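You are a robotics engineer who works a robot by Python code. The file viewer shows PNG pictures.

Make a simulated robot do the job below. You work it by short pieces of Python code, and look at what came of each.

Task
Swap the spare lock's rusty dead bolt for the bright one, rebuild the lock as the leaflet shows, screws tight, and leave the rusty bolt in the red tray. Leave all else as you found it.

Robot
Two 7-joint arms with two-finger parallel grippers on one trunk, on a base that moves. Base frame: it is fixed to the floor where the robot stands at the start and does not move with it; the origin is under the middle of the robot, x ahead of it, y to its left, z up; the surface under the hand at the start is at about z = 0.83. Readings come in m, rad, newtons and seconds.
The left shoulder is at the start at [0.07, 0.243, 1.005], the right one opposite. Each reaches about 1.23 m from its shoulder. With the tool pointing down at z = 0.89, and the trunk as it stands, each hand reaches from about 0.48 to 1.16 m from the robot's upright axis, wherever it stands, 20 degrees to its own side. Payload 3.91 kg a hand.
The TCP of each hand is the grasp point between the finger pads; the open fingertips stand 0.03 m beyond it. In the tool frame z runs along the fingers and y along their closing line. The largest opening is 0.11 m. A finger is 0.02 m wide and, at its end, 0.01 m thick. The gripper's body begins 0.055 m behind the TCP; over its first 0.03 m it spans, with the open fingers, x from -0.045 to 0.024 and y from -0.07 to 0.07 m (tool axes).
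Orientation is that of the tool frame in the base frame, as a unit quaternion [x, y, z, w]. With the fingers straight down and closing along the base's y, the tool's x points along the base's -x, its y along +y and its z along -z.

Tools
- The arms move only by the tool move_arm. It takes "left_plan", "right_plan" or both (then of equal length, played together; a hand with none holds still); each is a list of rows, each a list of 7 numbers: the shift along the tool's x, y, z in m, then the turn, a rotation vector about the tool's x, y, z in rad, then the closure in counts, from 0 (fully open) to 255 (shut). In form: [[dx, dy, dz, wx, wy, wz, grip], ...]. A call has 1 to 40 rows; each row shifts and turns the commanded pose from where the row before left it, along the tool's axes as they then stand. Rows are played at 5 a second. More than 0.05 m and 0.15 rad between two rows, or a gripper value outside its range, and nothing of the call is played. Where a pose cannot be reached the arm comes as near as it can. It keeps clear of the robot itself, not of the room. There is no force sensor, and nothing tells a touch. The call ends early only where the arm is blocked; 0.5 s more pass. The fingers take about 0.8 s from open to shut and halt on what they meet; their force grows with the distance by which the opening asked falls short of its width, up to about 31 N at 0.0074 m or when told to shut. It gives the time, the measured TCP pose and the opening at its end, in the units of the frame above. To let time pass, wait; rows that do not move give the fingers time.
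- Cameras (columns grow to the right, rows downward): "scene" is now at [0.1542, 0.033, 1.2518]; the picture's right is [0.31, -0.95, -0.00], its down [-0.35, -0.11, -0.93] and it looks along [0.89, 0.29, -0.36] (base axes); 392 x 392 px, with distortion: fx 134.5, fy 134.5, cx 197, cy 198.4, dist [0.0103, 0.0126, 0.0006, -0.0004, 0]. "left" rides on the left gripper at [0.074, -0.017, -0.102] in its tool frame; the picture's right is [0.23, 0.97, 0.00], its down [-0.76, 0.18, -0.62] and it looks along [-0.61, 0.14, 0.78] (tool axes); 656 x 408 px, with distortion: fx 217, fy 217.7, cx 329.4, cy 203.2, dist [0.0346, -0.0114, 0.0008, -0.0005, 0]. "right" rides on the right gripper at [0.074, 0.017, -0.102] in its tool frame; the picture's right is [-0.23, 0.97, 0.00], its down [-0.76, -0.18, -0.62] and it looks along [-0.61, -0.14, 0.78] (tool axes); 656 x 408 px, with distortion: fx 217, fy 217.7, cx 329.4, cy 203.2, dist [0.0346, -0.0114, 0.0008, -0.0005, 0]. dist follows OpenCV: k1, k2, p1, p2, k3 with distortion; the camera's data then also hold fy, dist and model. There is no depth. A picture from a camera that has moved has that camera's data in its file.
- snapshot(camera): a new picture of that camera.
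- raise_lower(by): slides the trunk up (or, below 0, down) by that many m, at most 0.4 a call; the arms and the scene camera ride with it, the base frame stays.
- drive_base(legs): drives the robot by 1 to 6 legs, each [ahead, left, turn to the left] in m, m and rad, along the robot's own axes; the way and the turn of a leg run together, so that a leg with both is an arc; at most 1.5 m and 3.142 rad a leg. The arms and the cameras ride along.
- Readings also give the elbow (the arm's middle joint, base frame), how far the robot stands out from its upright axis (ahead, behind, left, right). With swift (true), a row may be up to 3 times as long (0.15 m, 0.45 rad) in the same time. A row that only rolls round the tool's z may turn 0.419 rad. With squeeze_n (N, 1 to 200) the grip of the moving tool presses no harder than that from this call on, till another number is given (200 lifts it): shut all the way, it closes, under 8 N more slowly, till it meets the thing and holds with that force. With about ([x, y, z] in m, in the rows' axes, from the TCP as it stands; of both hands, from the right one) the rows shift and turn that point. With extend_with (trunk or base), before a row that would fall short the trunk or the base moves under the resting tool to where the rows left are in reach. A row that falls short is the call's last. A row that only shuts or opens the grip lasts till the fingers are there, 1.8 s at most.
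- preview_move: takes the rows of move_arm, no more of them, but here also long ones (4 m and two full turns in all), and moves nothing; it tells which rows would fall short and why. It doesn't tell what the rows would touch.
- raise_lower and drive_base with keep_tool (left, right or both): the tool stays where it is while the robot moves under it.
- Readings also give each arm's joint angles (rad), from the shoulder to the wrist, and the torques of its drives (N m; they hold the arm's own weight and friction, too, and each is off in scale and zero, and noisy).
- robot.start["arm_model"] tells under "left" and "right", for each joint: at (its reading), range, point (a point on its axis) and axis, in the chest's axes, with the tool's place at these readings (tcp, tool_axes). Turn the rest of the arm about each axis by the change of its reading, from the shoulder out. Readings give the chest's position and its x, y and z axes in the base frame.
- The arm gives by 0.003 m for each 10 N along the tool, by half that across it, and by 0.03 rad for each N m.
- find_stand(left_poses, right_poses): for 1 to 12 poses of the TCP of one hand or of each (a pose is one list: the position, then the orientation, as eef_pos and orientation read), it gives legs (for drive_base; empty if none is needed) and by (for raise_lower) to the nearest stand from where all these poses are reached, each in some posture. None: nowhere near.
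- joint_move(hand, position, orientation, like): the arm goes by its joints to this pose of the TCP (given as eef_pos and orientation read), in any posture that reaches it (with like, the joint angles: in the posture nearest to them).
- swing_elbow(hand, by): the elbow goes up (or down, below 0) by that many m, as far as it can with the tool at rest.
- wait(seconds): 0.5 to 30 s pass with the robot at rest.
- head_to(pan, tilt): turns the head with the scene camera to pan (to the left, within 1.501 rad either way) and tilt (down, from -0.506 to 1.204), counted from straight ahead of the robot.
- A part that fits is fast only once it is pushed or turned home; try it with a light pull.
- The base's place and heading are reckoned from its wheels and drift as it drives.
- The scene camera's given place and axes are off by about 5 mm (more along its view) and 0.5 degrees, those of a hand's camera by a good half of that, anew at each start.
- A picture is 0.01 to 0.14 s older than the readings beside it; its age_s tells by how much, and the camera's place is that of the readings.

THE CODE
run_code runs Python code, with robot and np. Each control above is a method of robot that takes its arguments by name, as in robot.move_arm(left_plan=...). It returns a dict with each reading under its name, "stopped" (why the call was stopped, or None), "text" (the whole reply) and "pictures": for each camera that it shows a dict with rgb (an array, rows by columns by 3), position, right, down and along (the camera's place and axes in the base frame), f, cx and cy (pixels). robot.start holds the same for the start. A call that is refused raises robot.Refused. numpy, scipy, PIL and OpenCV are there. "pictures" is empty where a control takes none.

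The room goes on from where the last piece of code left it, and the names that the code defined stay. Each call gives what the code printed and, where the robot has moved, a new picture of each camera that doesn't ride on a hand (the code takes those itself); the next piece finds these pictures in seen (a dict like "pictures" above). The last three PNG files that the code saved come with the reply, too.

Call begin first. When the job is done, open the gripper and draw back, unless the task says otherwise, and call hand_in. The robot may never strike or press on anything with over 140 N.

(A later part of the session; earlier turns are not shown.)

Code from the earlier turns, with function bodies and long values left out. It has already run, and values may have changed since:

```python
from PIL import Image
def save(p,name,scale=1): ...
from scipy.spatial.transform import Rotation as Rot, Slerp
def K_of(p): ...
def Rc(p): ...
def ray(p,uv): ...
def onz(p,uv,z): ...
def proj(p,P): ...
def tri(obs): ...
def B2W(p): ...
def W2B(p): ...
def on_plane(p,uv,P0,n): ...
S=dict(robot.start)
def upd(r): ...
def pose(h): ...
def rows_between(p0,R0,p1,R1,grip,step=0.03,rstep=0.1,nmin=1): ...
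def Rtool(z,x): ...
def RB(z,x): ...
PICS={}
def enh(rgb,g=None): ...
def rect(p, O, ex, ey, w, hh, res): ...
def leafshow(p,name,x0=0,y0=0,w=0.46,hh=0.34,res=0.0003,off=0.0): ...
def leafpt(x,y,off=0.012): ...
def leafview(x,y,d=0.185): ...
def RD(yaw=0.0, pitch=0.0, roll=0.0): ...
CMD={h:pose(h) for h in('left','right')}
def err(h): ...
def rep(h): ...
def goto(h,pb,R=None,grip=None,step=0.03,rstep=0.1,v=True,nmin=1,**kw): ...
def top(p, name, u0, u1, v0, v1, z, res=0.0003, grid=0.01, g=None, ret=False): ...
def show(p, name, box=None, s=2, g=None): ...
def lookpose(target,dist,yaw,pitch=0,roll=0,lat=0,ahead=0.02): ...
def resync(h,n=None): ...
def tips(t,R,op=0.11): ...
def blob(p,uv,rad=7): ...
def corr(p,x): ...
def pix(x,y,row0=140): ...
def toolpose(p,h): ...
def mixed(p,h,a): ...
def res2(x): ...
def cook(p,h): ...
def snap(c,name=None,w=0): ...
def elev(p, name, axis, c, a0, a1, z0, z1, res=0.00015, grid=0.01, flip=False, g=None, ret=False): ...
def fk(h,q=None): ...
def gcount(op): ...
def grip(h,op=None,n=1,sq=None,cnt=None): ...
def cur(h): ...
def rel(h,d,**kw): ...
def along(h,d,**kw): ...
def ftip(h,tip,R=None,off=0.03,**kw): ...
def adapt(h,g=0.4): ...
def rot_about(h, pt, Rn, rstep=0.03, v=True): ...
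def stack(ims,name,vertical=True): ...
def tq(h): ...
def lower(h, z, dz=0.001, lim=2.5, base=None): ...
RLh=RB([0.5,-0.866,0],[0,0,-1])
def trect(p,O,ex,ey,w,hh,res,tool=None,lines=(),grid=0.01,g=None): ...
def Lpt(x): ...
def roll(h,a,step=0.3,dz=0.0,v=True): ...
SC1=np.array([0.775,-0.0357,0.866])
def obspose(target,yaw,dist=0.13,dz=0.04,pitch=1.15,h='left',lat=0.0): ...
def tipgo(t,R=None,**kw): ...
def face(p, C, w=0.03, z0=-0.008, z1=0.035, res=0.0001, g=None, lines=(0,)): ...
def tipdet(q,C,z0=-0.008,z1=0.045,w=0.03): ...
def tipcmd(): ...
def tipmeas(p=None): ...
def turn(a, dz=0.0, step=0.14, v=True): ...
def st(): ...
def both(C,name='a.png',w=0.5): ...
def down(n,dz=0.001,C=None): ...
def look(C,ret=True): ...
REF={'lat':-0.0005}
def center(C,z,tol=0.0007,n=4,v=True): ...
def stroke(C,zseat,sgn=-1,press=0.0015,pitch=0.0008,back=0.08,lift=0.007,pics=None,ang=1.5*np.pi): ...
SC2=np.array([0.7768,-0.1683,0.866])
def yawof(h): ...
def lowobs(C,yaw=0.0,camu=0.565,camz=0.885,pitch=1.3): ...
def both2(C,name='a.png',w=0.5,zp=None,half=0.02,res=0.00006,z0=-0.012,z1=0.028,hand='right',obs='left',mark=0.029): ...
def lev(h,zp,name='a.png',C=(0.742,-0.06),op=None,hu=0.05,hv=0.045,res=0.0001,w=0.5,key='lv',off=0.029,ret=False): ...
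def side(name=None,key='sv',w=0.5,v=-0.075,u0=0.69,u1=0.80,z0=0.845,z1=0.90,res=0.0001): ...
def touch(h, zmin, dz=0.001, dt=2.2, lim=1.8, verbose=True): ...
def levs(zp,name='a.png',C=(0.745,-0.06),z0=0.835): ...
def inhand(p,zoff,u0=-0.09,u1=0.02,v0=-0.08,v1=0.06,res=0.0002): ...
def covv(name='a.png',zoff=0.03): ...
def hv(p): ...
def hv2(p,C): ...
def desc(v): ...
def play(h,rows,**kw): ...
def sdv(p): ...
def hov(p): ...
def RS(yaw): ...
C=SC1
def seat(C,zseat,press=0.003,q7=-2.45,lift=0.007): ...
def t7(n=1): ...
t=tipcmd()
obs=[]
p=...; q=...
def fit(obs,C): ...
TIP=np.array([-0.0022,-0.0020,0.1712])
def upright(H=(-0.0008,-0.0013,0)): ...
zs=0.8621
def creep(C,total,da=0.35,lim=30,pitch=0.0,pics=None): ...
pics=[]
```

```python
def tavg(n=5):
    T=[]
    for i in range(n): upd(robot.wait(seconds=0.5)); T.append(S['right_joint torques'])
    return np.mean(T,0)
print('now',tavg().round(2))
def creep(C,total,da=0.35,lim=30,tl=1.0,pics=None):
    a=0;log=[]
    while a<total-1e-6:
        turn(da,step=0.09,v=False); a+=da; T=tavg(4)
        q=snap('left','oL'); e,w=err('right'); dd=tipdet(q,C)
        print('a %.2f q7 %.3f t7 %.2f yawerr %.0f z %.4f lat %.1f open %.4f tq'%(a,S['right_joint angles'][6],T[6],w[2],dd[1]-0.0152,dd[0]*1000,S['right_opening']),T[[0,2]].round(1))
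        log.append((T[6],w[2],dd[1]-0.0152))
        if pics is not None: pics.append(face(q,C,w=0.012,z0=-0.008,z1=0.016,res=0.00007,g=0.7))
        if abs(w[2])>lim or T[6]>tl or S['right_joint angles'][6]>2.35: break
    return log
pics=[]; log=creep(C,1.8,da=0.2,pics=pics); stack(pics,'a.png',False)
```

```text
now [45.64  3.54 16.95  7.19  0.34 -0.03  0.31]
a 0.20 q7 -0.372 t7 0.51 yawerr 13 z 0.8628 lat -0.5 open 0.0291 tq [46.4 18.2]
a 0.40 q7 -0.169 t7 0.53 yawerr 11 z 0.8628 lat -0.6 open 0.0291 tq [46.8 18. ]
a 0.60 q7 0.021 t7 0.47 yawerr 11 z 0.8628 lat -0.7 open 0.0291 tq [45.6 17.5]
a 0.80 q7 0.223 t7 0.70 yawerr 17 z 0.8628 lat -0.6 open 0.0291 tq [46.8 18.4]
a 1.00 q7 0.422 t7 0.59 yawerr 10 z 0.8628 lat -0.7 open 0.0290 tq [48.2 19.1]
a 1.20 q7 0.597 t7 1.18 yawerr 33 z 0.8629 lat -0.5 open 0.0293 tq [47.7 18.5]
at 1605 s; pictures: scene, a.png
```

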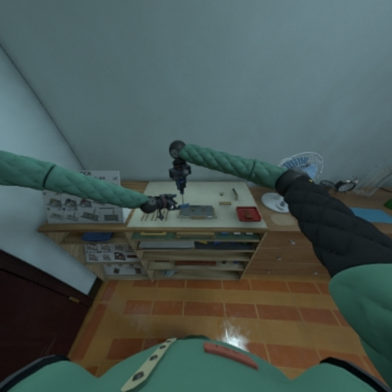

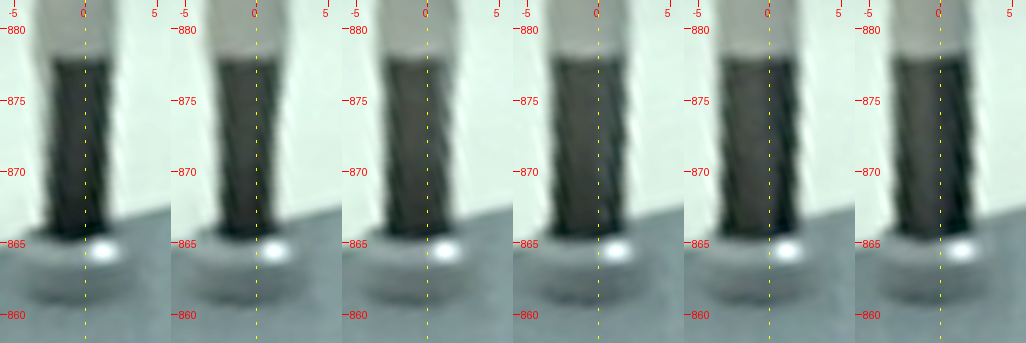

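```python
turn(-0.04,v=False); print(tavg(3).round(2),err('right')[1],S['right_opening'])
t=tipcmd(); tipgo([t[0],t[1],0.8615],step=0.002,v=False); print(tavg(3).round(2),err('right')[1],S['right_opening'])
tipgo([t[0],t[1],0.875],step=0.003,v=False); print(tavg(3).round(2),err('right')[1],S['right_opening'])
q=snap('left','sc1_tight',0.5); p=snap('right','hp10')
f=lambda q: face(q,SC1,w=0.024,z0=-0.012,z1=0.012,res=0.00005,g=0.7)
stack([f(PICS['ec0']),f(q)],'a.png',False); stack([hov(PICS['hp9']),hov(p)],'b.png',False)
```

```text
[48.31  3.76 17.63  7.92  0.07  0.06  0.22] [ 2.1913 -6.636   4.1838] 0.0293
[52.46  3.17 22.66  7.86  0.39  0.09  0.37] [ -0.5537 -13.2764  11.3936] 0.0293
[60.42  1.24 26.5   8.26 -0.27  0.44  0.46] [-0.9018 -1.1215  6.9093] 0.0292
at 1613 s; pictures: scene, a.png, b.png
```

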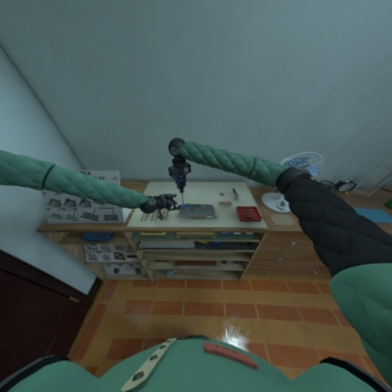

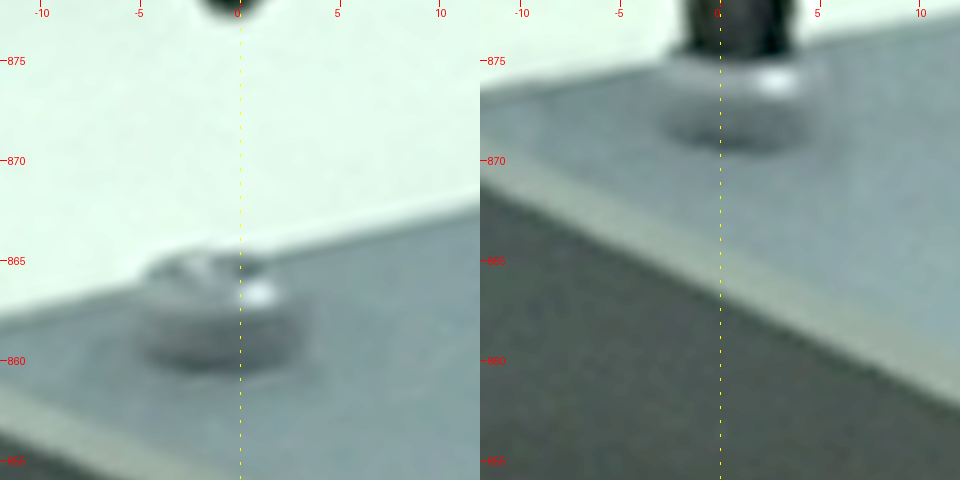

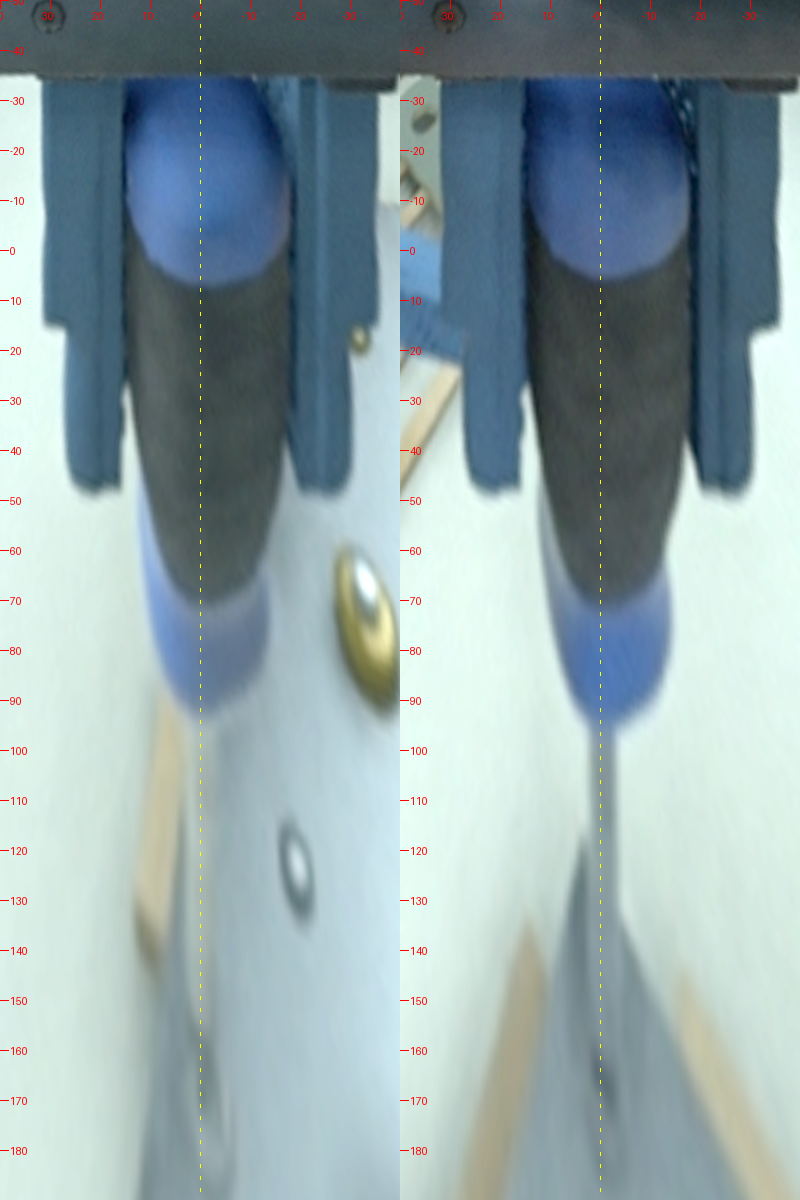

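```python
t=tipcmd(); tipgo([t[0],t[1],0.866],step=0.0015,v=False); print(tavg(2).round(2),err('right'))
tipgo([t[0],t[1],0.8605],step=0.001,v=False); print(tavg(3).round(2),err('right'),S['right_opening'])
q=snap('left','oL',0.5); print(tipdet(q,C))
stack([f(PICS['ec0']),f(q)],'a.png',False)
W=Image.new('RGB',(656*2,408))
for i,k in enumerate(('eL3','oL')): W.paste(Image.fromarray(enh(PICS[k]['rgb'][::-1,::-1],0.7)),(i*656,0))
W.save('b.png')
```

```text
[53.92  4.1  22.84  8.82  0.1   0.11  0.2 ] (array([-0.2112,  1.4172,  0.9793]), array([ 1.8004, -4.6731,  2.4313]))
[51.52  2.58 20.89  8.31 -0.08  0.12  0.28] (array([0.8475, 0.1331, 2.3793]), array([-1.3071,  0.8364,  2.4396])) 0.0293
(np.float64(-0.0006499999999999995), np.float64(0.87855), array([-0.6383, -0.7698,  0.    ]))
at 1619 s; pictures: scene, a.png, b.png
```

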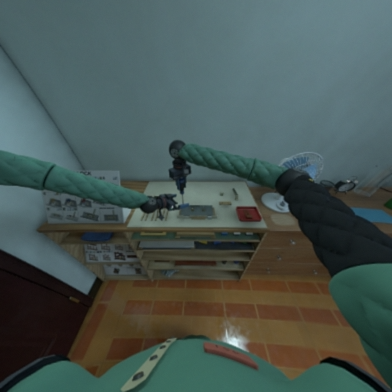

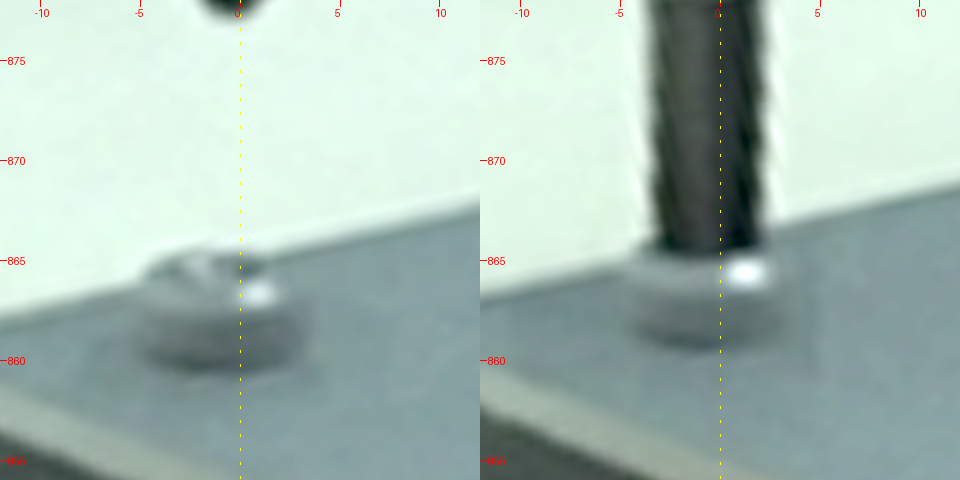

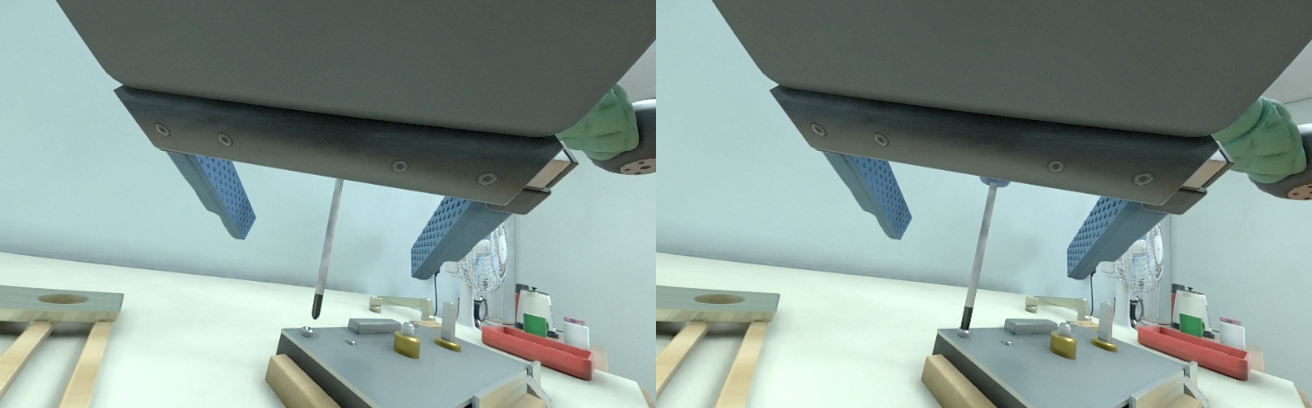

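```python
def headz(q,C):
    # height of the bright spot on the screw's head, and of the tip's collar line
    res=0.0001; C=np.array(C,float); d=C-W2B(q['position']); d[2]=0; d/=np.linalg.norm(d); ex=np.array([d[1],-d[0],0])
    im=rect(q,C-ex*0.004+[0,0,0.012],ex,[0,0,-1],0.008,0.02,res).astype(float); return im
t=tipcmd(); tipgo([t[0],t[1],0.8585],step=0.001,v=False); print(tavg(2).round(2),err('right'))
pics=[f(snap('left','oL',0.5))]
turn(-0.05,step=0.025,v=False); print('after unwind',tavg(4).round(2),err('right'),S['right_opening'])
pics.append(f(snap('left','oL')))
tipgo([t[0],t[1],0.8615],step=0.001,v=False); print(tavg(3).round(2),err('right'))
tipgo([t[0],t[1],0.8645],step=0.001,v=False); print(tavg(3).round(2),err('right'))
pics.append(f(snap('left','oL')))
stack(pics,'a.png',False)
```

```text
[46.46  3.26 16.55  6.33  0.36  0.44  0.13] (array([0.3408, 0.1904, 4.3793]), array([-2.4962, -3.4729,  4.2039]))
after unwind [48.72  3.02 19.28  7.81  0.03  0.57  0.28] (array([1.5711, 0.3898, 3.8793]), array([-3.4592,  2.4084,  0.8317])) 0.0293
[53.88  2.78 22.83  8.71  0.08  0.11  0.33] (array([1.5027, 0.8317, 0.9793]), array([-2.1565, -3.4529,  2.563 ]))
[53.27  3.02 23.09  7.69  0.05  0.12  0.21] (array([-1.1453,  0.1049, -0.0207]), array([-1.0753,  0.8852,  0.8219]))
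at 1630 s; pictures: scene, a.png
```

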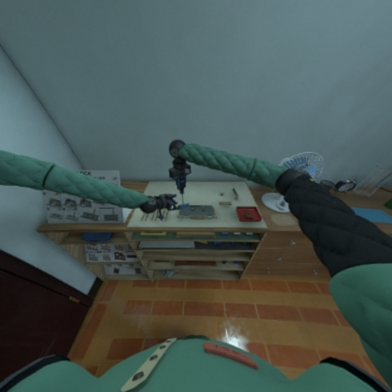

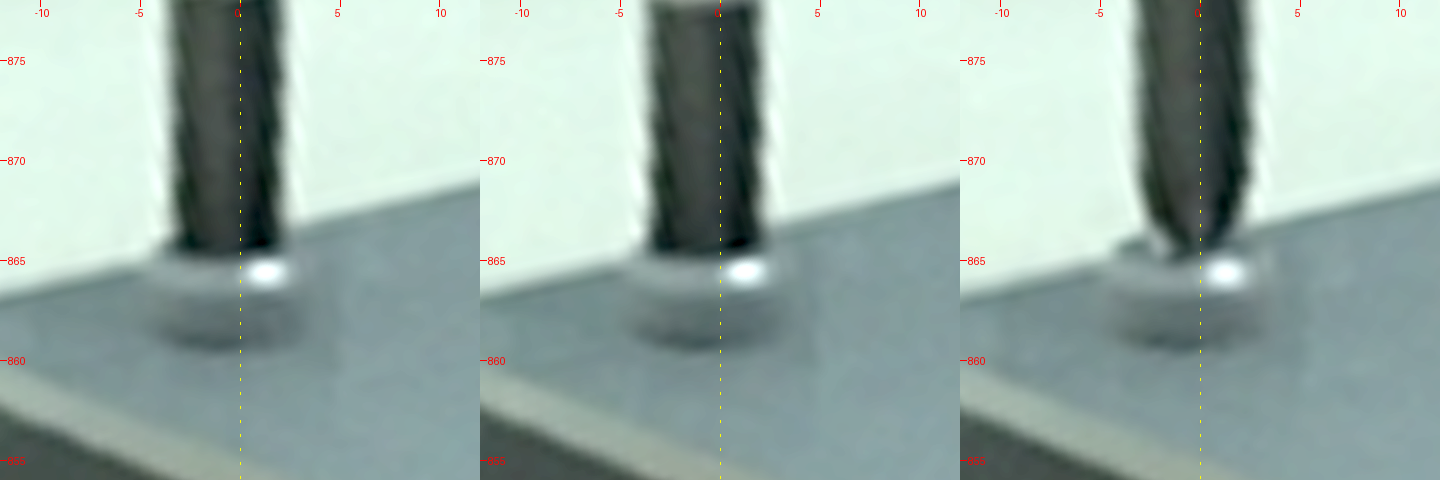

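```python
t=tipcmd(); tipgo([t[0],t[1],0.869],step=0.0015,v=False); print(tavg(2).round(2)); tipgo([t[0],t[1],0.885],step=0.004)
q=snap('left','sc1_tight',0.5); a=f(PICS['ec0']); b=f(q)
tipgo([t[0]+0.01,t[1],0.93]); tipgo([SC2[0]+0.01,SC2[1]-0.01,0.93],step=0.02)
P,R=obspose(SC2,-0.8,0.16,lat=-0.017); print(P)
rel('left',[0,0,0.015]); goto('left',P+[0,0,0.015],R,step=0.02); goto('left',P,R); adapt('left'); print(fk('left')[3:6].round(3),S['left_joint angles'])
C=SC2; tipgo([C[0],C[1],0.90],step=0.01); adapt('right'); tipgo([C[0],C[1],0.882],step=0.005); st()
both(C,'b.png'); stack([a,b],'a.png',False)
```

```text
[53.9   5.17 23.15  7.98 -0.02  0.02  0.26]
r at [ 0.7756 -0.0353  1.0557] e [ 1.2 -0.5 -0.5] mrad [-1. -1.  1.] open 0.0293 t 1633.5
r at [ 0.7859 -0.0346  1.1014] e [1.5 0.2 0.2] mrad [ 1. -1.  1.] open 0.0292 t 1634.9
r at [ 0.7869 -0.1774  1.0995] e [ 1.3  0.3 -1.7] mrad [-1.  1.  1.] open 0.0292 t 1637.0
[ 0.7524 -0.1426  0.9307]
l at [ 0.7525 -0.0118  0.9481] e [ 1.2 -1.1  2.6] mrad [-2.  1.  1.] open 0.1101 t 1638.2
l at [ 0.7528 -0.1403  0.9476] e [0.4 2.3 1.9] mrad [0. 2. 1.] open 0.1101 t 1640.7
l at [ 0.753  -0.1427  0.9314] e [ 0.5 -0.1  0.7] mrad [-1. -1.  4.] open 0.1101 t 1641.5
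[[ 0.538  0.352  1.338]
 [ 0.59   0.237  1.235]
 [ 0.624 -0.021  1.017]] [1.888, 0.508, -2.377, 2.056, 2.82, 0.613, -0.944]
r at [ 0.7776 -0.1674  1.0695] e [ 2.   0.3 -1.7] mrad [-1.  1.  1.] open 0.0292 t 1643.3
r at [ 0.7766 -0.1671  1.052 ] e [ 0.9  0.6 -1.2] mrad [ 2. -1.  0.] open 0.0292 t 1644.5
tip cmd [ 0.7768 -0.1683  0.882 ] meas-cmd [ 1.1  0.9 -1.2] q7 0.461 tq [52.94 23.22 -0.07  0.17  0.02] open 0.0292
det (np.float64(-0.0002999999999999982), np.float64(0.89675), array([-0.6437, -0.7653,  0.    ])) tip [ 0.7781 -0.1674  0.8805]
at 1645 s; pictures: scene, b.png, a.png
```

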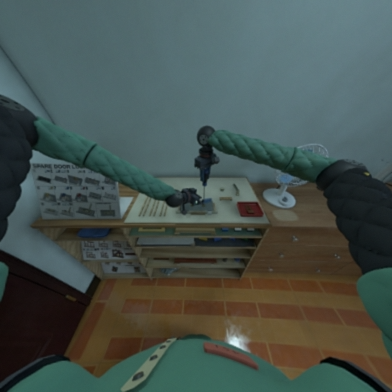

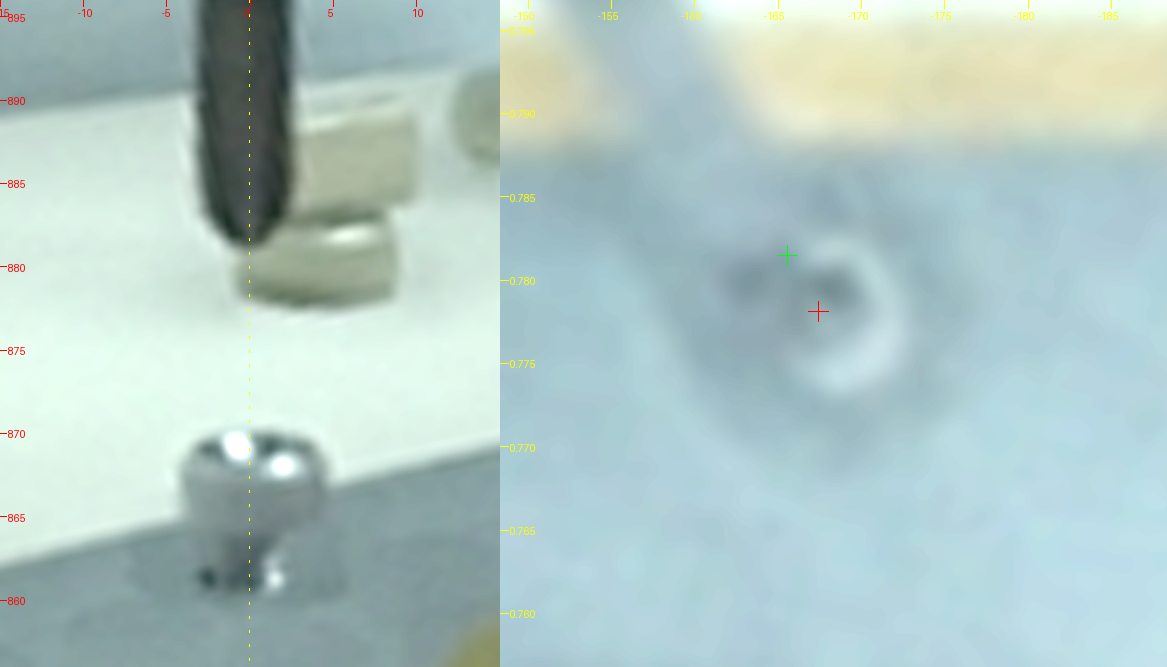

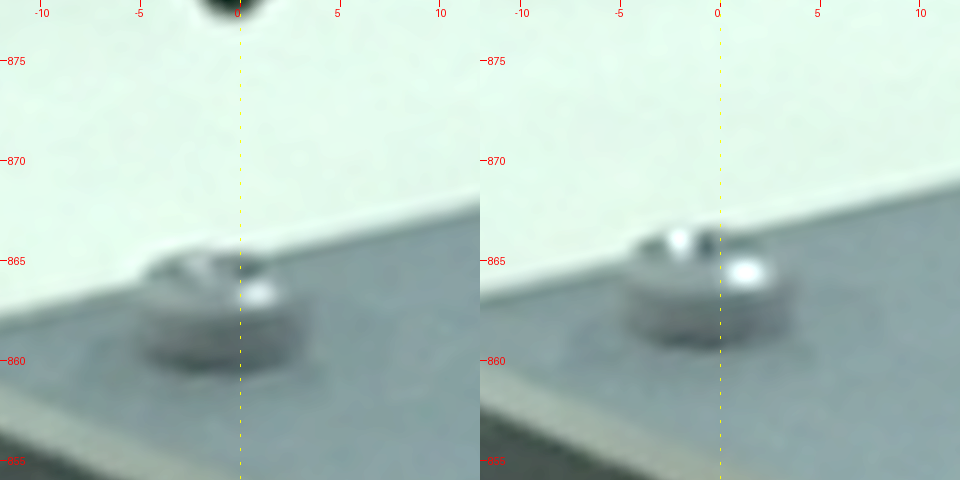

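```python
tipgo([C[0],C[1],0.876],step=0.003,v=False); turn(2.28-S['right_joint angles'][6],v=False)
obs=[]
for i in range(4):
    q=snap('left','eL%d'%i,0.5); p=snap('right','eR%d'%i); lat,zt,ex=tipdet(q,C); obs.append((lat,zt,ex,p['tool']))
    if i<3: turn(-np.pi/2,v=False)
x=fit(obs,C); L=np.mean([W2B(o[3][0])[2]-(o[1]-0.0152) for o in obs])
TIP=np.array([x[0],x[1],L]); print(TIP); REF['lat']=0.0003
tipgo([C[0],C[1],0.875],v=False); upright()
zs=0.866; pics=[]
pics.append(seat(C,zs,0.002,q7=-0.01))
turn(np.pi/2,dz=-0.0002); pics.append(look(C))
stack(pics,'a.png',False)
```

```text
[-0.0015 -0.0014  0.0001] [ 0.0001 -0.0001  0.0001 -0.0001] len [0.1704 0.1707 0.1709 0.1705]
[-0.0015 -0.0014  0.1706]
tilt fixed [0.0004 0.0075 0.    ]
   centre: lat -0.8 dep 0.2 z 0.8715  (pose lat -0.6)
   centre: lat 0.4 dep 1.4 z 0.8716  (pose lat 0.1)
   centre: lat -0.7 dep -0.6 z 0.8718  (pose lat -1.2)
   centre: lat 0.4 dep -1.2 z 0.8720  (pose lat 1.5)
cmd z 0.8640 m-c [-0.4 -0.1  4.1] seen lat 0.4 z 0.8673 q7 -2.447 yawerr 0 [46.82 20.1   0.02 -0.09  0.22]
tip cmd [ 0.7762 -0.1684  0.8638] meas-cmd [0.3 1.1 2.5] q7 -0.876 tq [46.07 17.56 -0.28  0.09  0.24] open 0.0292
cmd z 0.8638 m-c [-0.2  1.1  2.5] seen lat 0.4 z 0.8662 q7 -0.874 yawerr -3 [46.49 17.79 -0.19  0.22  0.25]
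at 1672 s; pictures: scene, a.png
```

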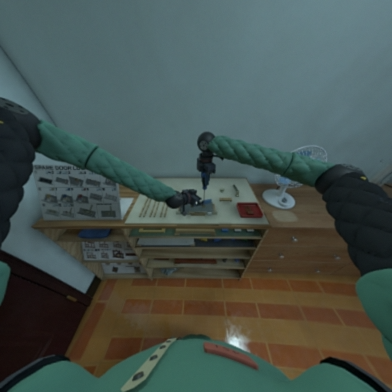

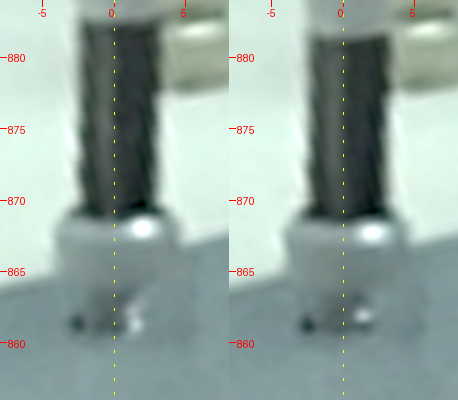

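```python
turn(np.pi,dz=-0.0004); pics=[look(C)]; zs=tipdet(PICS['oL'],C)[1]-0.0152
for i in range(5):
    turn(-0.035,v=False)
    t=tipcmd(); tipgo([t[0],t[1],zs+0.004],step=0.002,v=False)
    if tq('right')[0]>55.5: print('heavy',tq('right'),tavg(3))
    im=seat(C,zs,0.002,q7=-(1.5*np.pi+0.045)); 
    turn(1.5*np.pi+0.08,dz=-0.0006,v=False); pics.append(look(C)); zs2=tipdet(PICS['oL'],C)[1]-0.0152
    print('stroke',i,'%.4f -> %.4f'%(zs,zs2))
    if not (0.0001<zs-zs2<0.0013): print('odd'); zs=zs2; break
    zs=zs2
    if zs<0.8629: break
stack(pics,'a.png',False)
```

```text
tip cmd [ 0.7762 -0.1684  0.8634] meas-cmd [ 0.7 -0.8  2.5] q7 2.26 tq [47.57 20.02  0.03  0.07  0.35] open 0.0292
cmd z 0.8634 m-c [ 0.5 -0.9  2.5] seen lat 0.2 z 0.8658 q7 2.26 yawerr -3 [46.75 20.77 -0.21  0.43  0.08]
   centre: lat -0.7 dep 1.2 z 0.8696  (pose lat -0.7)
   centre: lat 0.4 dep -0.5 z 0.8695  (pose lat 0.1)
cmd z 0.8637 m-c [-0.5  0.5  3. ] seen lat 0.4 z 0.8659 q7 -2.531 yawerr -2 [47.02 20.33 -0.85  0.11  0.13]
cmd z 0.8632 m-c [0.1 1.  1.9] seen lat 0.2 z 0.8652 q7 2.264 yawerr -5 [48.57 21.95 -0.13 -0.06  0.44]
stroke 0 0.8658 -> 0.8652
   centre: lat 0.3 dep 1.4 z 0.8697  (pose lat -0.1)
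   centre: lat -0.2 dep 0.0 z 0.8699  (pose lat 0.5)
cmd z 0.8632 m-c [-0.   0.4  2.4] seen lat 0.3 z 0.8653 q7 -2.524 yawerr -3 [50.44 23.67  0.01  0.24  0.13]
cmd z 0.8626 m-c [-1.1 -1.8  3.7] seen lat 0.2 z 0.8645 q7 2.264 yawerr -5 [48.87 20.49 -0.01  0.34  0.34]
stroke 1 0.8652 -> 0.8645
   centre: lat -0.4 dep 0.1 z 0.8705  (pose lat -1.1)
cmd z 0.8624 m-c [-0.1  0.6  1.8] seen lat 0.1 z 0.8646 q7 -2.527 yawerr -2 [52.05 21.02 -0.27  0.12  0.33]
cmd z 0.8619 m-c [-0.7 -0.8  2.2] seen lat 0.1 z 0.8639 q7 2.264 yawerr -9 [47.93 19.99 -0.63  0.28  0.23]
stroke 2 0.8645 -> 0.8639
   centre: lat 0.7 dep -0.2 z 0.8690  (pose lat 0.5)
cmd z 0.8620 m-c [-2.2  0.8  1.3] seen lat 0.2 z 0.8639 q7 -2.519 yawerr -3 [48.62 21.77  0.08  0.31  0.06]
cmd z 0.8614 m-c [-0.9  0.3  3. ] seen lat 0.1 z 0.8635 q7 2.269 yawerr -2 [52.45 24.54  0.41  0.51  0.19]
stroke 3 0.8639 -> 0.8635
   centre: lat 1.1 dep -0.3 z 0.8684  (pose lat 0.3)
   centre: lat 0.2 dep -0.9 z 0.8686  (pose lat -1.2)
cmd z 0.8614 m-c [-0.9  0.3  2.4] seen lat -0.0 z 0.8635 q7 -2.525 yawerr -0 [48.93 22.91 -0.16  0.24  0.18]
cmd z 0.8609 m-c [-2.  -0.7  1.1] seen lat 0.1 z 0.8628 q7 2.265 yawerr -3 [49.56 21.47 -0.62  0.54 -0.03]
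stroke 4 0.8635 -> 0.8628
at 1787 s; pictures: scene, a.png
```

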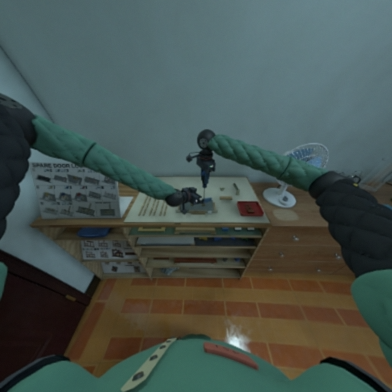

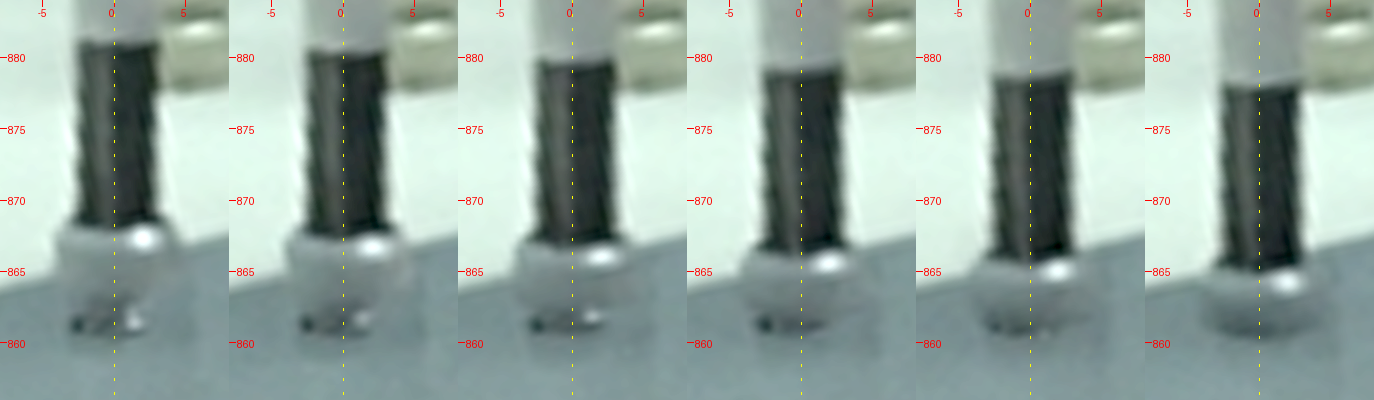

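```python
turn(-0.035,v=False); t=tipcmd(); tipgo([t[0],t[1],zs+0.004],step=0.002,v=False); print(tavg(2).round(1))
im=seat(C,zs,0.0035,q7=-(1.5*np.pi+0.045))
pics=[]; log=creep(C,4.75,da=0.48,pics=pics,lim=20,tl=0.75); stack(pics,'a.png',False)
```

```text
[50.3  6.6 21.8  7.6 -0.   0.2  0.3]
   centre: lat 0.5 dep -1.0 z 0.8677  (pose lat -0.7)
   centre: lat 0.5 dep -0.9 z 0.8677  (pose lat -0.7)
   centre: lat -0.4 dep -0.2 z 0.8680  (pose lat -1.2)
cmd z 0.8592 m-c [-0.9  0.6  3.6] seen lat 0.3 z 0.8628 q7 -2.52 yawerr -4 [45.28 17.46  0.16  0.    0.37]
a 0.48 q7 -2.049 t7 0.18 yawerr 3 z 0.8628 lat 0.4 open 0.0289 tq [46.7 19.5]
a 0.96 q7 -1.569 t7 0.27 yawerr 3 z 0.8627 lat 0.3 open 0.0289 tq [46.1 19.1]
a 1.44 q7 -1.087 t7 0.21 yawerr 3 z 0.8625 lat 0.3 open 0.0289 tq [45.3 17.8]
a 1.92 q7 -0.611 t7 0.13 yawerr 3 z 0.8625 lat 0.3 open 0.0289 tq [44.3 18.5]
a 2.40 q7 -0.124 t7 0.22 yawerr -1 z 0.8624 lat 0.2 open 0.0289 tq [44.1 18.5]
a 2.88 q7 0.354 t7 0.24 yawerr -4 z 0.8623 lat -0.0 open 0.0289 tq [47.7 20.5]
a 3.36 q7 0.836 t7 0.32 yawerr 0 z 0.8623 lat -0.1 open 0.0289 tq [46.9 19.5]
a 3.84 q7 1.311 t7 0.24 yawerr 6 z 0.8622 lat 0.1 open 0.0289 tq [48.2 20.4]
a 4.32 q7 1.794 t7 0.23 yawerr -1 z 0.8623 lat 0.0 open 0.0291 tq [46.5 19.2]
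a 4.80 q7 2.267 t7 0.15 yawerr 3 z 0.8622 lat 0.0 open 0.0291 tq [46.3 19.3]
at 1845 s; pictures: scene, a.png
```

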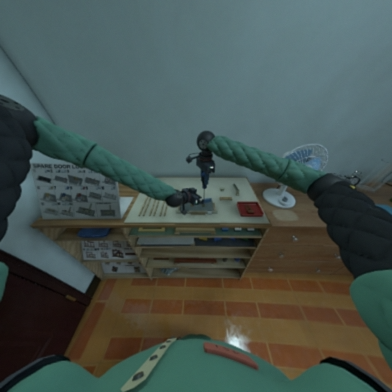

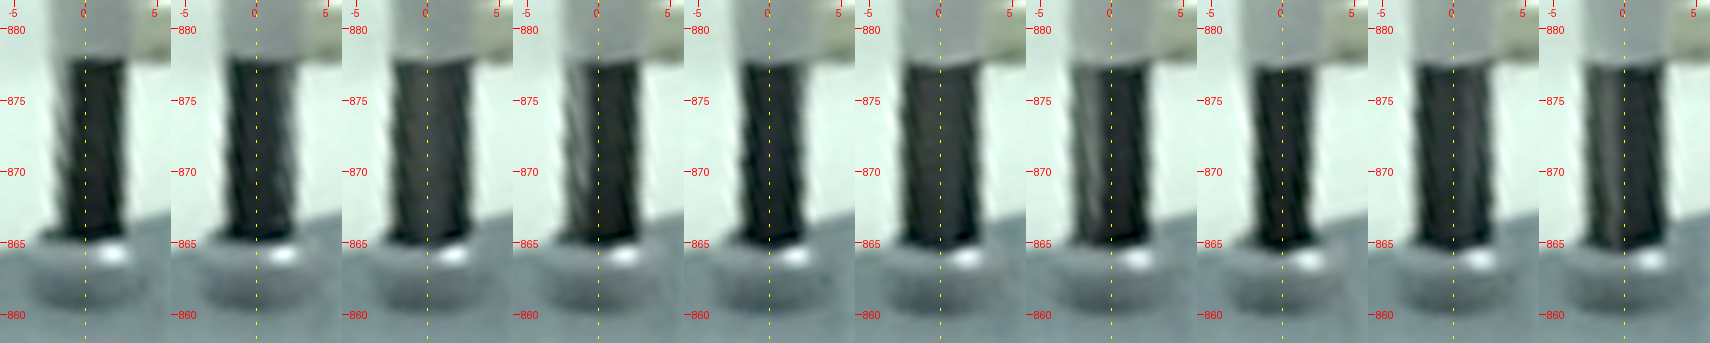

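```python
zs=0.8622
turn(-0.04,v=False); t=tipcmd(); tipgo([t[0],t[1],zs+0.003],step=0.0015,v=False); T=tavg(3); print(T.round(1))
a=f2=face(snap('left','oL'),C,w=0.012,z0=-0.008,z1=0.016,res=0.00007,g=0.7)
assert T[0]<53.5
im=seat(C,zs,0.0045,q7=-(1.5*np.pi+0.04))
pics=[a]; log=creep(C,4.7,da=0.2,pics=pics,lim=24,tl=0.95); stack(pics[:1]+pics[1::2],'a.png',False)
```

```text
[51.8  5.2 22.3  6.9 -0.   0.2  0.3]
   centre: lat -0.0 dep -0.8 z 0.8674  (pose lat -0.2)
cmd z 0.8577 m-c [0.6 0.8 4.4] seen lat -0.0 z 0.8623 q7 -2.515 yawerr 2 [45.7  18.66  0.13  0.13  0.45]
a 0.20 q7 -2.320 t7 0.22 yawerr 4 z 0.8623 lat 0.1 open 0.0287 tq [45.5 18.7]
a 0.40 q7 -2.121 t7 0.08 yawerr 4 z 0.8622 lat -0.3 open 0.0287 tq [45.1 18.5]
a 0.60 q7 -1.923 t7 0.27 yawerr 10 z 0.8621 lat -0.2 open 0.0287 tq [45.6 19.4]
a 0.80 q7 -1.724 t7 0.38 yawerr 7 z 0.8621 lat -0.3 open 0.0287 tq [45.  18.9]
a 1.00 q7 -1.517 t7 0.35 yawerr 7 z 0.8621 lat -0.2 open 0.0290 tq [45.3 18.4]
a 1.20 q7 -1.318 t7 0.32 yawerr 5 z 0.8621 lat -0.3 open 0.0290 tq [44.4 18.2]
a 1.40 q7 -1.117 t7 0.22 yawerr 3 z 0.8619 lat -0.2 open 0.0290 tq [47.5 20.1]
a 1.60 q7 -0.918 t7 0.33 yawerr 2 z 0.8621 lat -0.3 open 0.0290 tq [45.3 18.3]
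a 1.80 q7 -0.719 t7 0.45 yawerr 3 z 0.8619 lat -0.2 open 0.0290 tq [42.9 16.8]
a 2.00 q7 -0.520 t7 0.25 yawerr 6 z 0.8619 lat -0.3 open 0.0290 tq [44.7 18.8]
a 2.20 q7 -0.323 t7 0.53 yawerr 10 z 0.8619 lat -0.3 open 0.0291 tq [44.7 19.1]
a 2.40 q7 -0.126 t7 0.43 yawerr 13 z 0.8619 lat -0.4 open 0.0291 tq [44.9 19.2]
a 2.60 q7 0.080 t7 0.34 yawerr 7 z 0.8619 lat -0.3 open 0.0291 tq [43.7 18.5]
a 2.80 q7 0.272 t7 0.43 yawerr 10 z 0.8621 lat -0.3 open 0.0291 tq [44.7 18.6]
a 3.00 q7 0.473 t7 0.44 yawerr 7 z 0.8619 lat -0.4 open 0.0291 tq [44.4 18.4]
a 3.20 q7 0.665 t7 0.55 yawerr 16 z 0.8621 lat -0.4 open 0.0291 tq [43.8 18.3]
a 3.40 q7 0.853 t7 0.90 yawerr 25 z 0.8621 lat -0.4 open 0.0291 tq [44.3 18.6]
at 1922 s; pictures: scene, a.png
```

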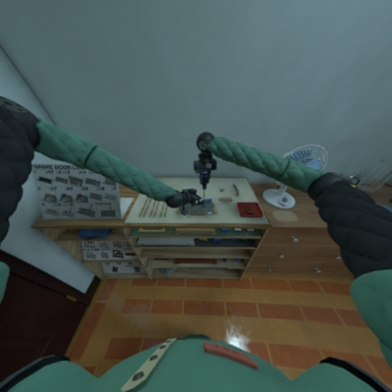

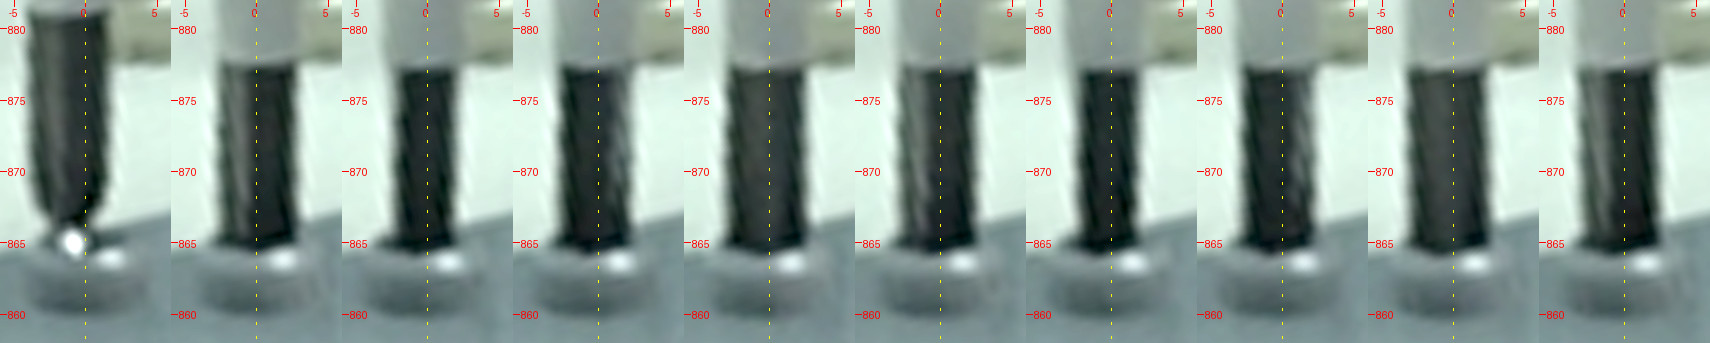

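```python
log=creep(C,0.05,da=0.05,lim=50,tl=2)
for i in range(3):
    turn(-0.03,v=False); print('unwind',tavg(4).round(2),err('right')[1],S['right_opening'])
f=lambda q: face(q,C,w=0.024,z0=-0.012,z1=0.012,res=0.00005,g=0.7)
pics=[f(snap('left','oL'))]
t=tipcmd(); tipgo([t[0],t[1],0.8612],step=0.001,v=False); print(tavg(3).round(2),err('right'))
tipgo([t[0],t[1],0.8642],step=0.001,v=False); print(tavg(3).round(2),err('right'))
pics.append(f(snap('left','oL'))); stack(pics,'a.png',False)
```

```text
a 0.05 q7 0.897 t7 1.22 yawerr 34 z 0.8619 lat 0.5 open 0.0292 tq [44.7 17.2]
unwind [44.65  4.21 19.11  7.34  0.36  0.64  0.62] [-2.4559 -7.3907 15.011 ] 0.0292
unwind [44.41  5.46 18.3   7.22  0.08  0.44  0.31] [-8.2936 -5.4818 10.3273] 0.0292
unwind [44.6   4.84 19.09  7.27 -0.    0.74  0.2 ] [-4.1957 -3.5136  3.7267] 0.0292
[51.66  4.51 22.9   7.11  0.42  0.5   0.36] (array([0.4499, 2.2588, 0.8436]), array([-4.1893, -3.5144,  5.6152]))
[56.65  3.72 26.01  8.77  0.38  0.55  0.44] (array([-0.5292,  2.1524, -1.1564]), array([-4.1359, -5.5139,  7.5022]))
at 1941 s; pictures: scene, a.png
```

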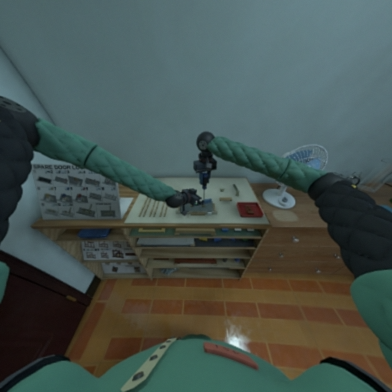

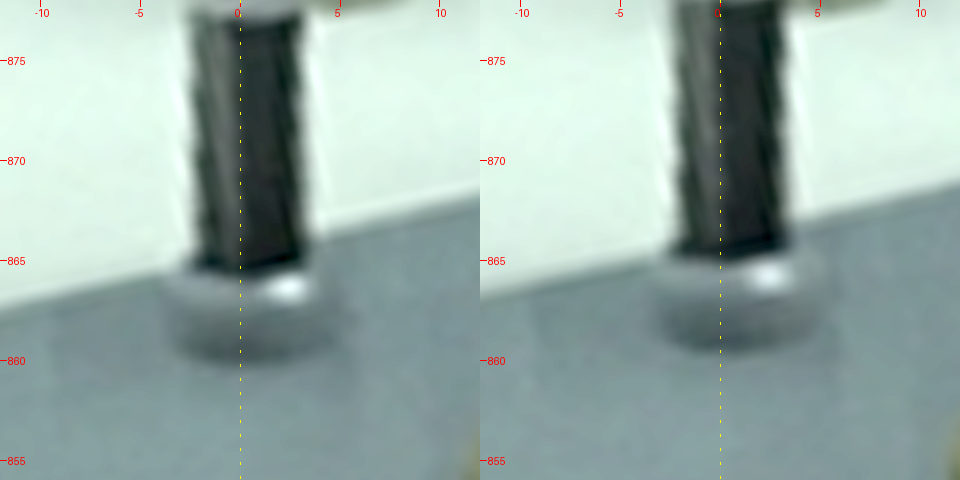

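```python
tipgo([t[0],t[1],0.8595],step=0.0015,v=False); turn(-0.04,step=0.02,v=False); print('unwind',tavg(4).round(2),err('right')[1],S['right_opening'])
pics=[f(snap('left','oL'))]
tipgo([t[0],t[1],0.8615],step=0.001,v=False); print(tavg(3).round(2),err('right'))
tipgo([t[0],t[1],0.8642],step=0.001,v=False); print(tavg(3).round(2),err('right'))
pics.append(f(snap('left','oL'))); stack(pics,'a.png',False)
```

```text
unwind [47.11  4.94 19.34  8.05 -0.04  0.66  0.31] [-2.1032 -1.5139  3.5375] 0.0291
[52.51  4.68 23.58  8.01 -0.07  0.82  0.19] (array([-0.3668,  1.6241,  1.2436]), array([-4.1894,  0.4018,  4.2391]))
[51.95  5.85 22.73  8.28  0.01  0.08  0.31] (array([1.4546, 2.7208, 1.2436]), array([ 2.0687, -5.3343,  4.2223]))
at 1950 s; pictures: scene, a.png
```

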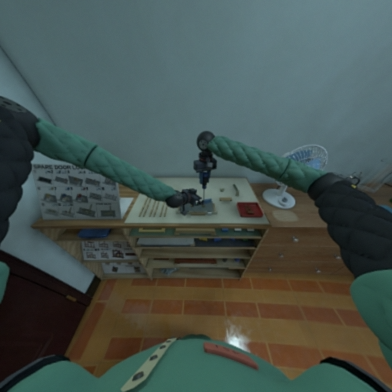

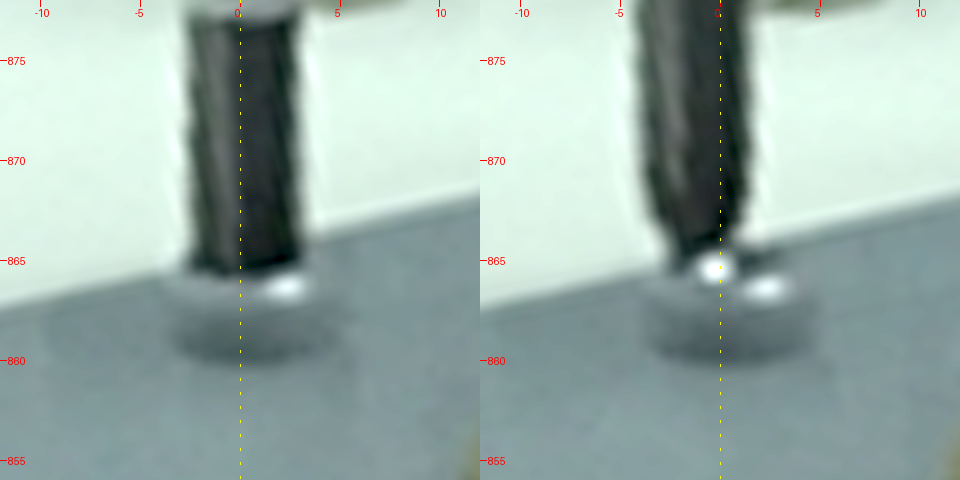

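```python
t=tipcmd(); tipgo([t[0],t[1],0.872],step=0.002,v=False); print(tavg(2).round(1)); tipgo([t[0],t[1],0.89],step=0.006)
snap('left','sc2_tight',0.5)
rel('left',[-0.03,0.035,0.03]); goto('left',[0.735,0.0,0.98]); print(fk('left')[3:6].round(3),S['left_joint angles'])
tipgo([t[0],t[1],0.925]); goto('right',[0.8593,-0.1375,1.092],RD(0.524)); adapt('right'); goto('right',[0.8598,-0.138,1.0895],RD(0.524))
goto('left',[0.79,-0.017,1.03],RLh,grip=gcount(0.07)); print(fk('left')[3:6].round(3),S['left_joint angles']); adapt('left')
goto('left',[0.83,-0.0855,1.03],RLh,step=0.015); adapt('left')
q=snap('left','hb3',0.5); p=snap('right','hb3R')
W=Image.new('RGB',(656*2,408*2))
for i,k in enumerate(('hb0','hb3','hb0R','hb3R')): W.paste(Image.fromarray(enh(PICS[k]['rgb'][::-1,::-1],0.7)),((i%2)*656,(i//2)*408))
W.save('a.png')
```

```text
[52.4  5.4 22.1  8.  -0.   0.1  0.2]
r at [ 0.7774 -0.1655  1.0627] e [1.6 2.1 2. ] mrad [-0. -1.  4.] open 0.0291 t 1953.9
l at [ 0.724  -0.1053  0.9637] e [1.4 2.4 2.7] mrad [-1.  1.  1.] open 0.1101 t 1955.3
l at [0.7374 0.0026 0.9808] e [2.4 2.6 0.8] mrad [1. 2. 2.] open 0.1101 t 1956.6
[[0.426 0.492 1.355]
 [0.507 0.384 1.262]
 [0.606 0.125 1.066]] [2.032, 0.817, -2.459, 2.161, 2.716, 0.407, -0.972]
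r at [ 0.7763 -0.1646  1.0968] e [0.5 3.  1.1] mrad [-0. -1.  4.] open 0.029 t 1958.0
r at [ 0.8621 -0.1358  1.093 ] e [2.8 1.7 1. ] mrad [-4.  2. -2.] open 0.029 t 1959.1
r at [ 0.86   -0.1348  1.0896] e [0.2 3.2 0.1] mrad [-4.  2.  0.] open 0.029 t 1959.8
l at [ 0.7907 -0.0156  1.031 ] e [0.7 1.4 1. ] mrad [-0.  2. -6.] open 0.0699 t 1961.5
[[0.399 0.539 1.161]
 [0.512 0.427 1.119]
 [0.687 0.147 1.041]] [1.464, 0.97, -1.758, 1.965, 1.25, 0.236, 0.145]
l at [ 0.8307 -0.0858  1.0311] e [ 0.7 -0.3  1.1] mrad [-2. -0. -2.] open 0.0699 t 1963.9
at 1964 s; pictures: scene, a.png
```

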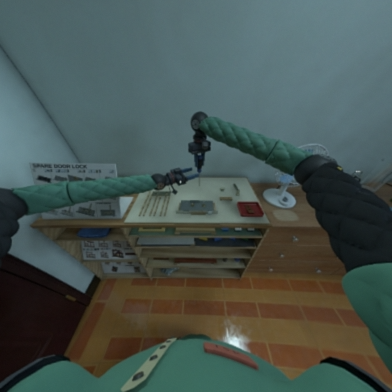

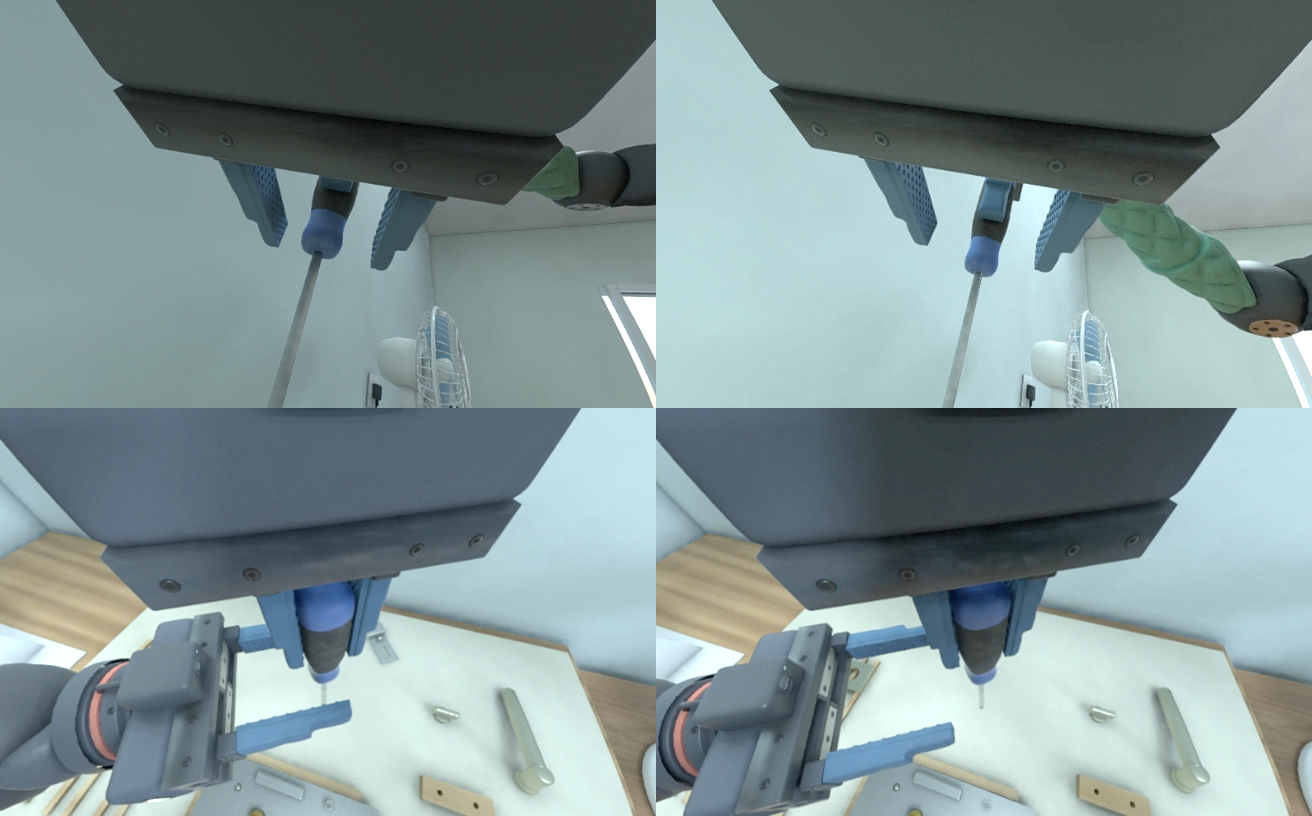

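```python
goto('left',[0.8508,-0.1185,1.03],RLh,step=0.01)
q=snap('left','hb4',0.5); p=snap('right','hb4R')
stack([sdv(PICS['hp0L']),sdv(q)],'a.png',True); stack([hov(PICS['hp3']),hov(p)],'b.png',False)
```

```text
l at [ 0.8504 -0.119   1.0293] e [-0.4 -0.5 -0.7] mrad [-2. -0. -6.] open 0.0699 t 1965.7
at 1966 s; pictures: scene, a.png, b.png
```

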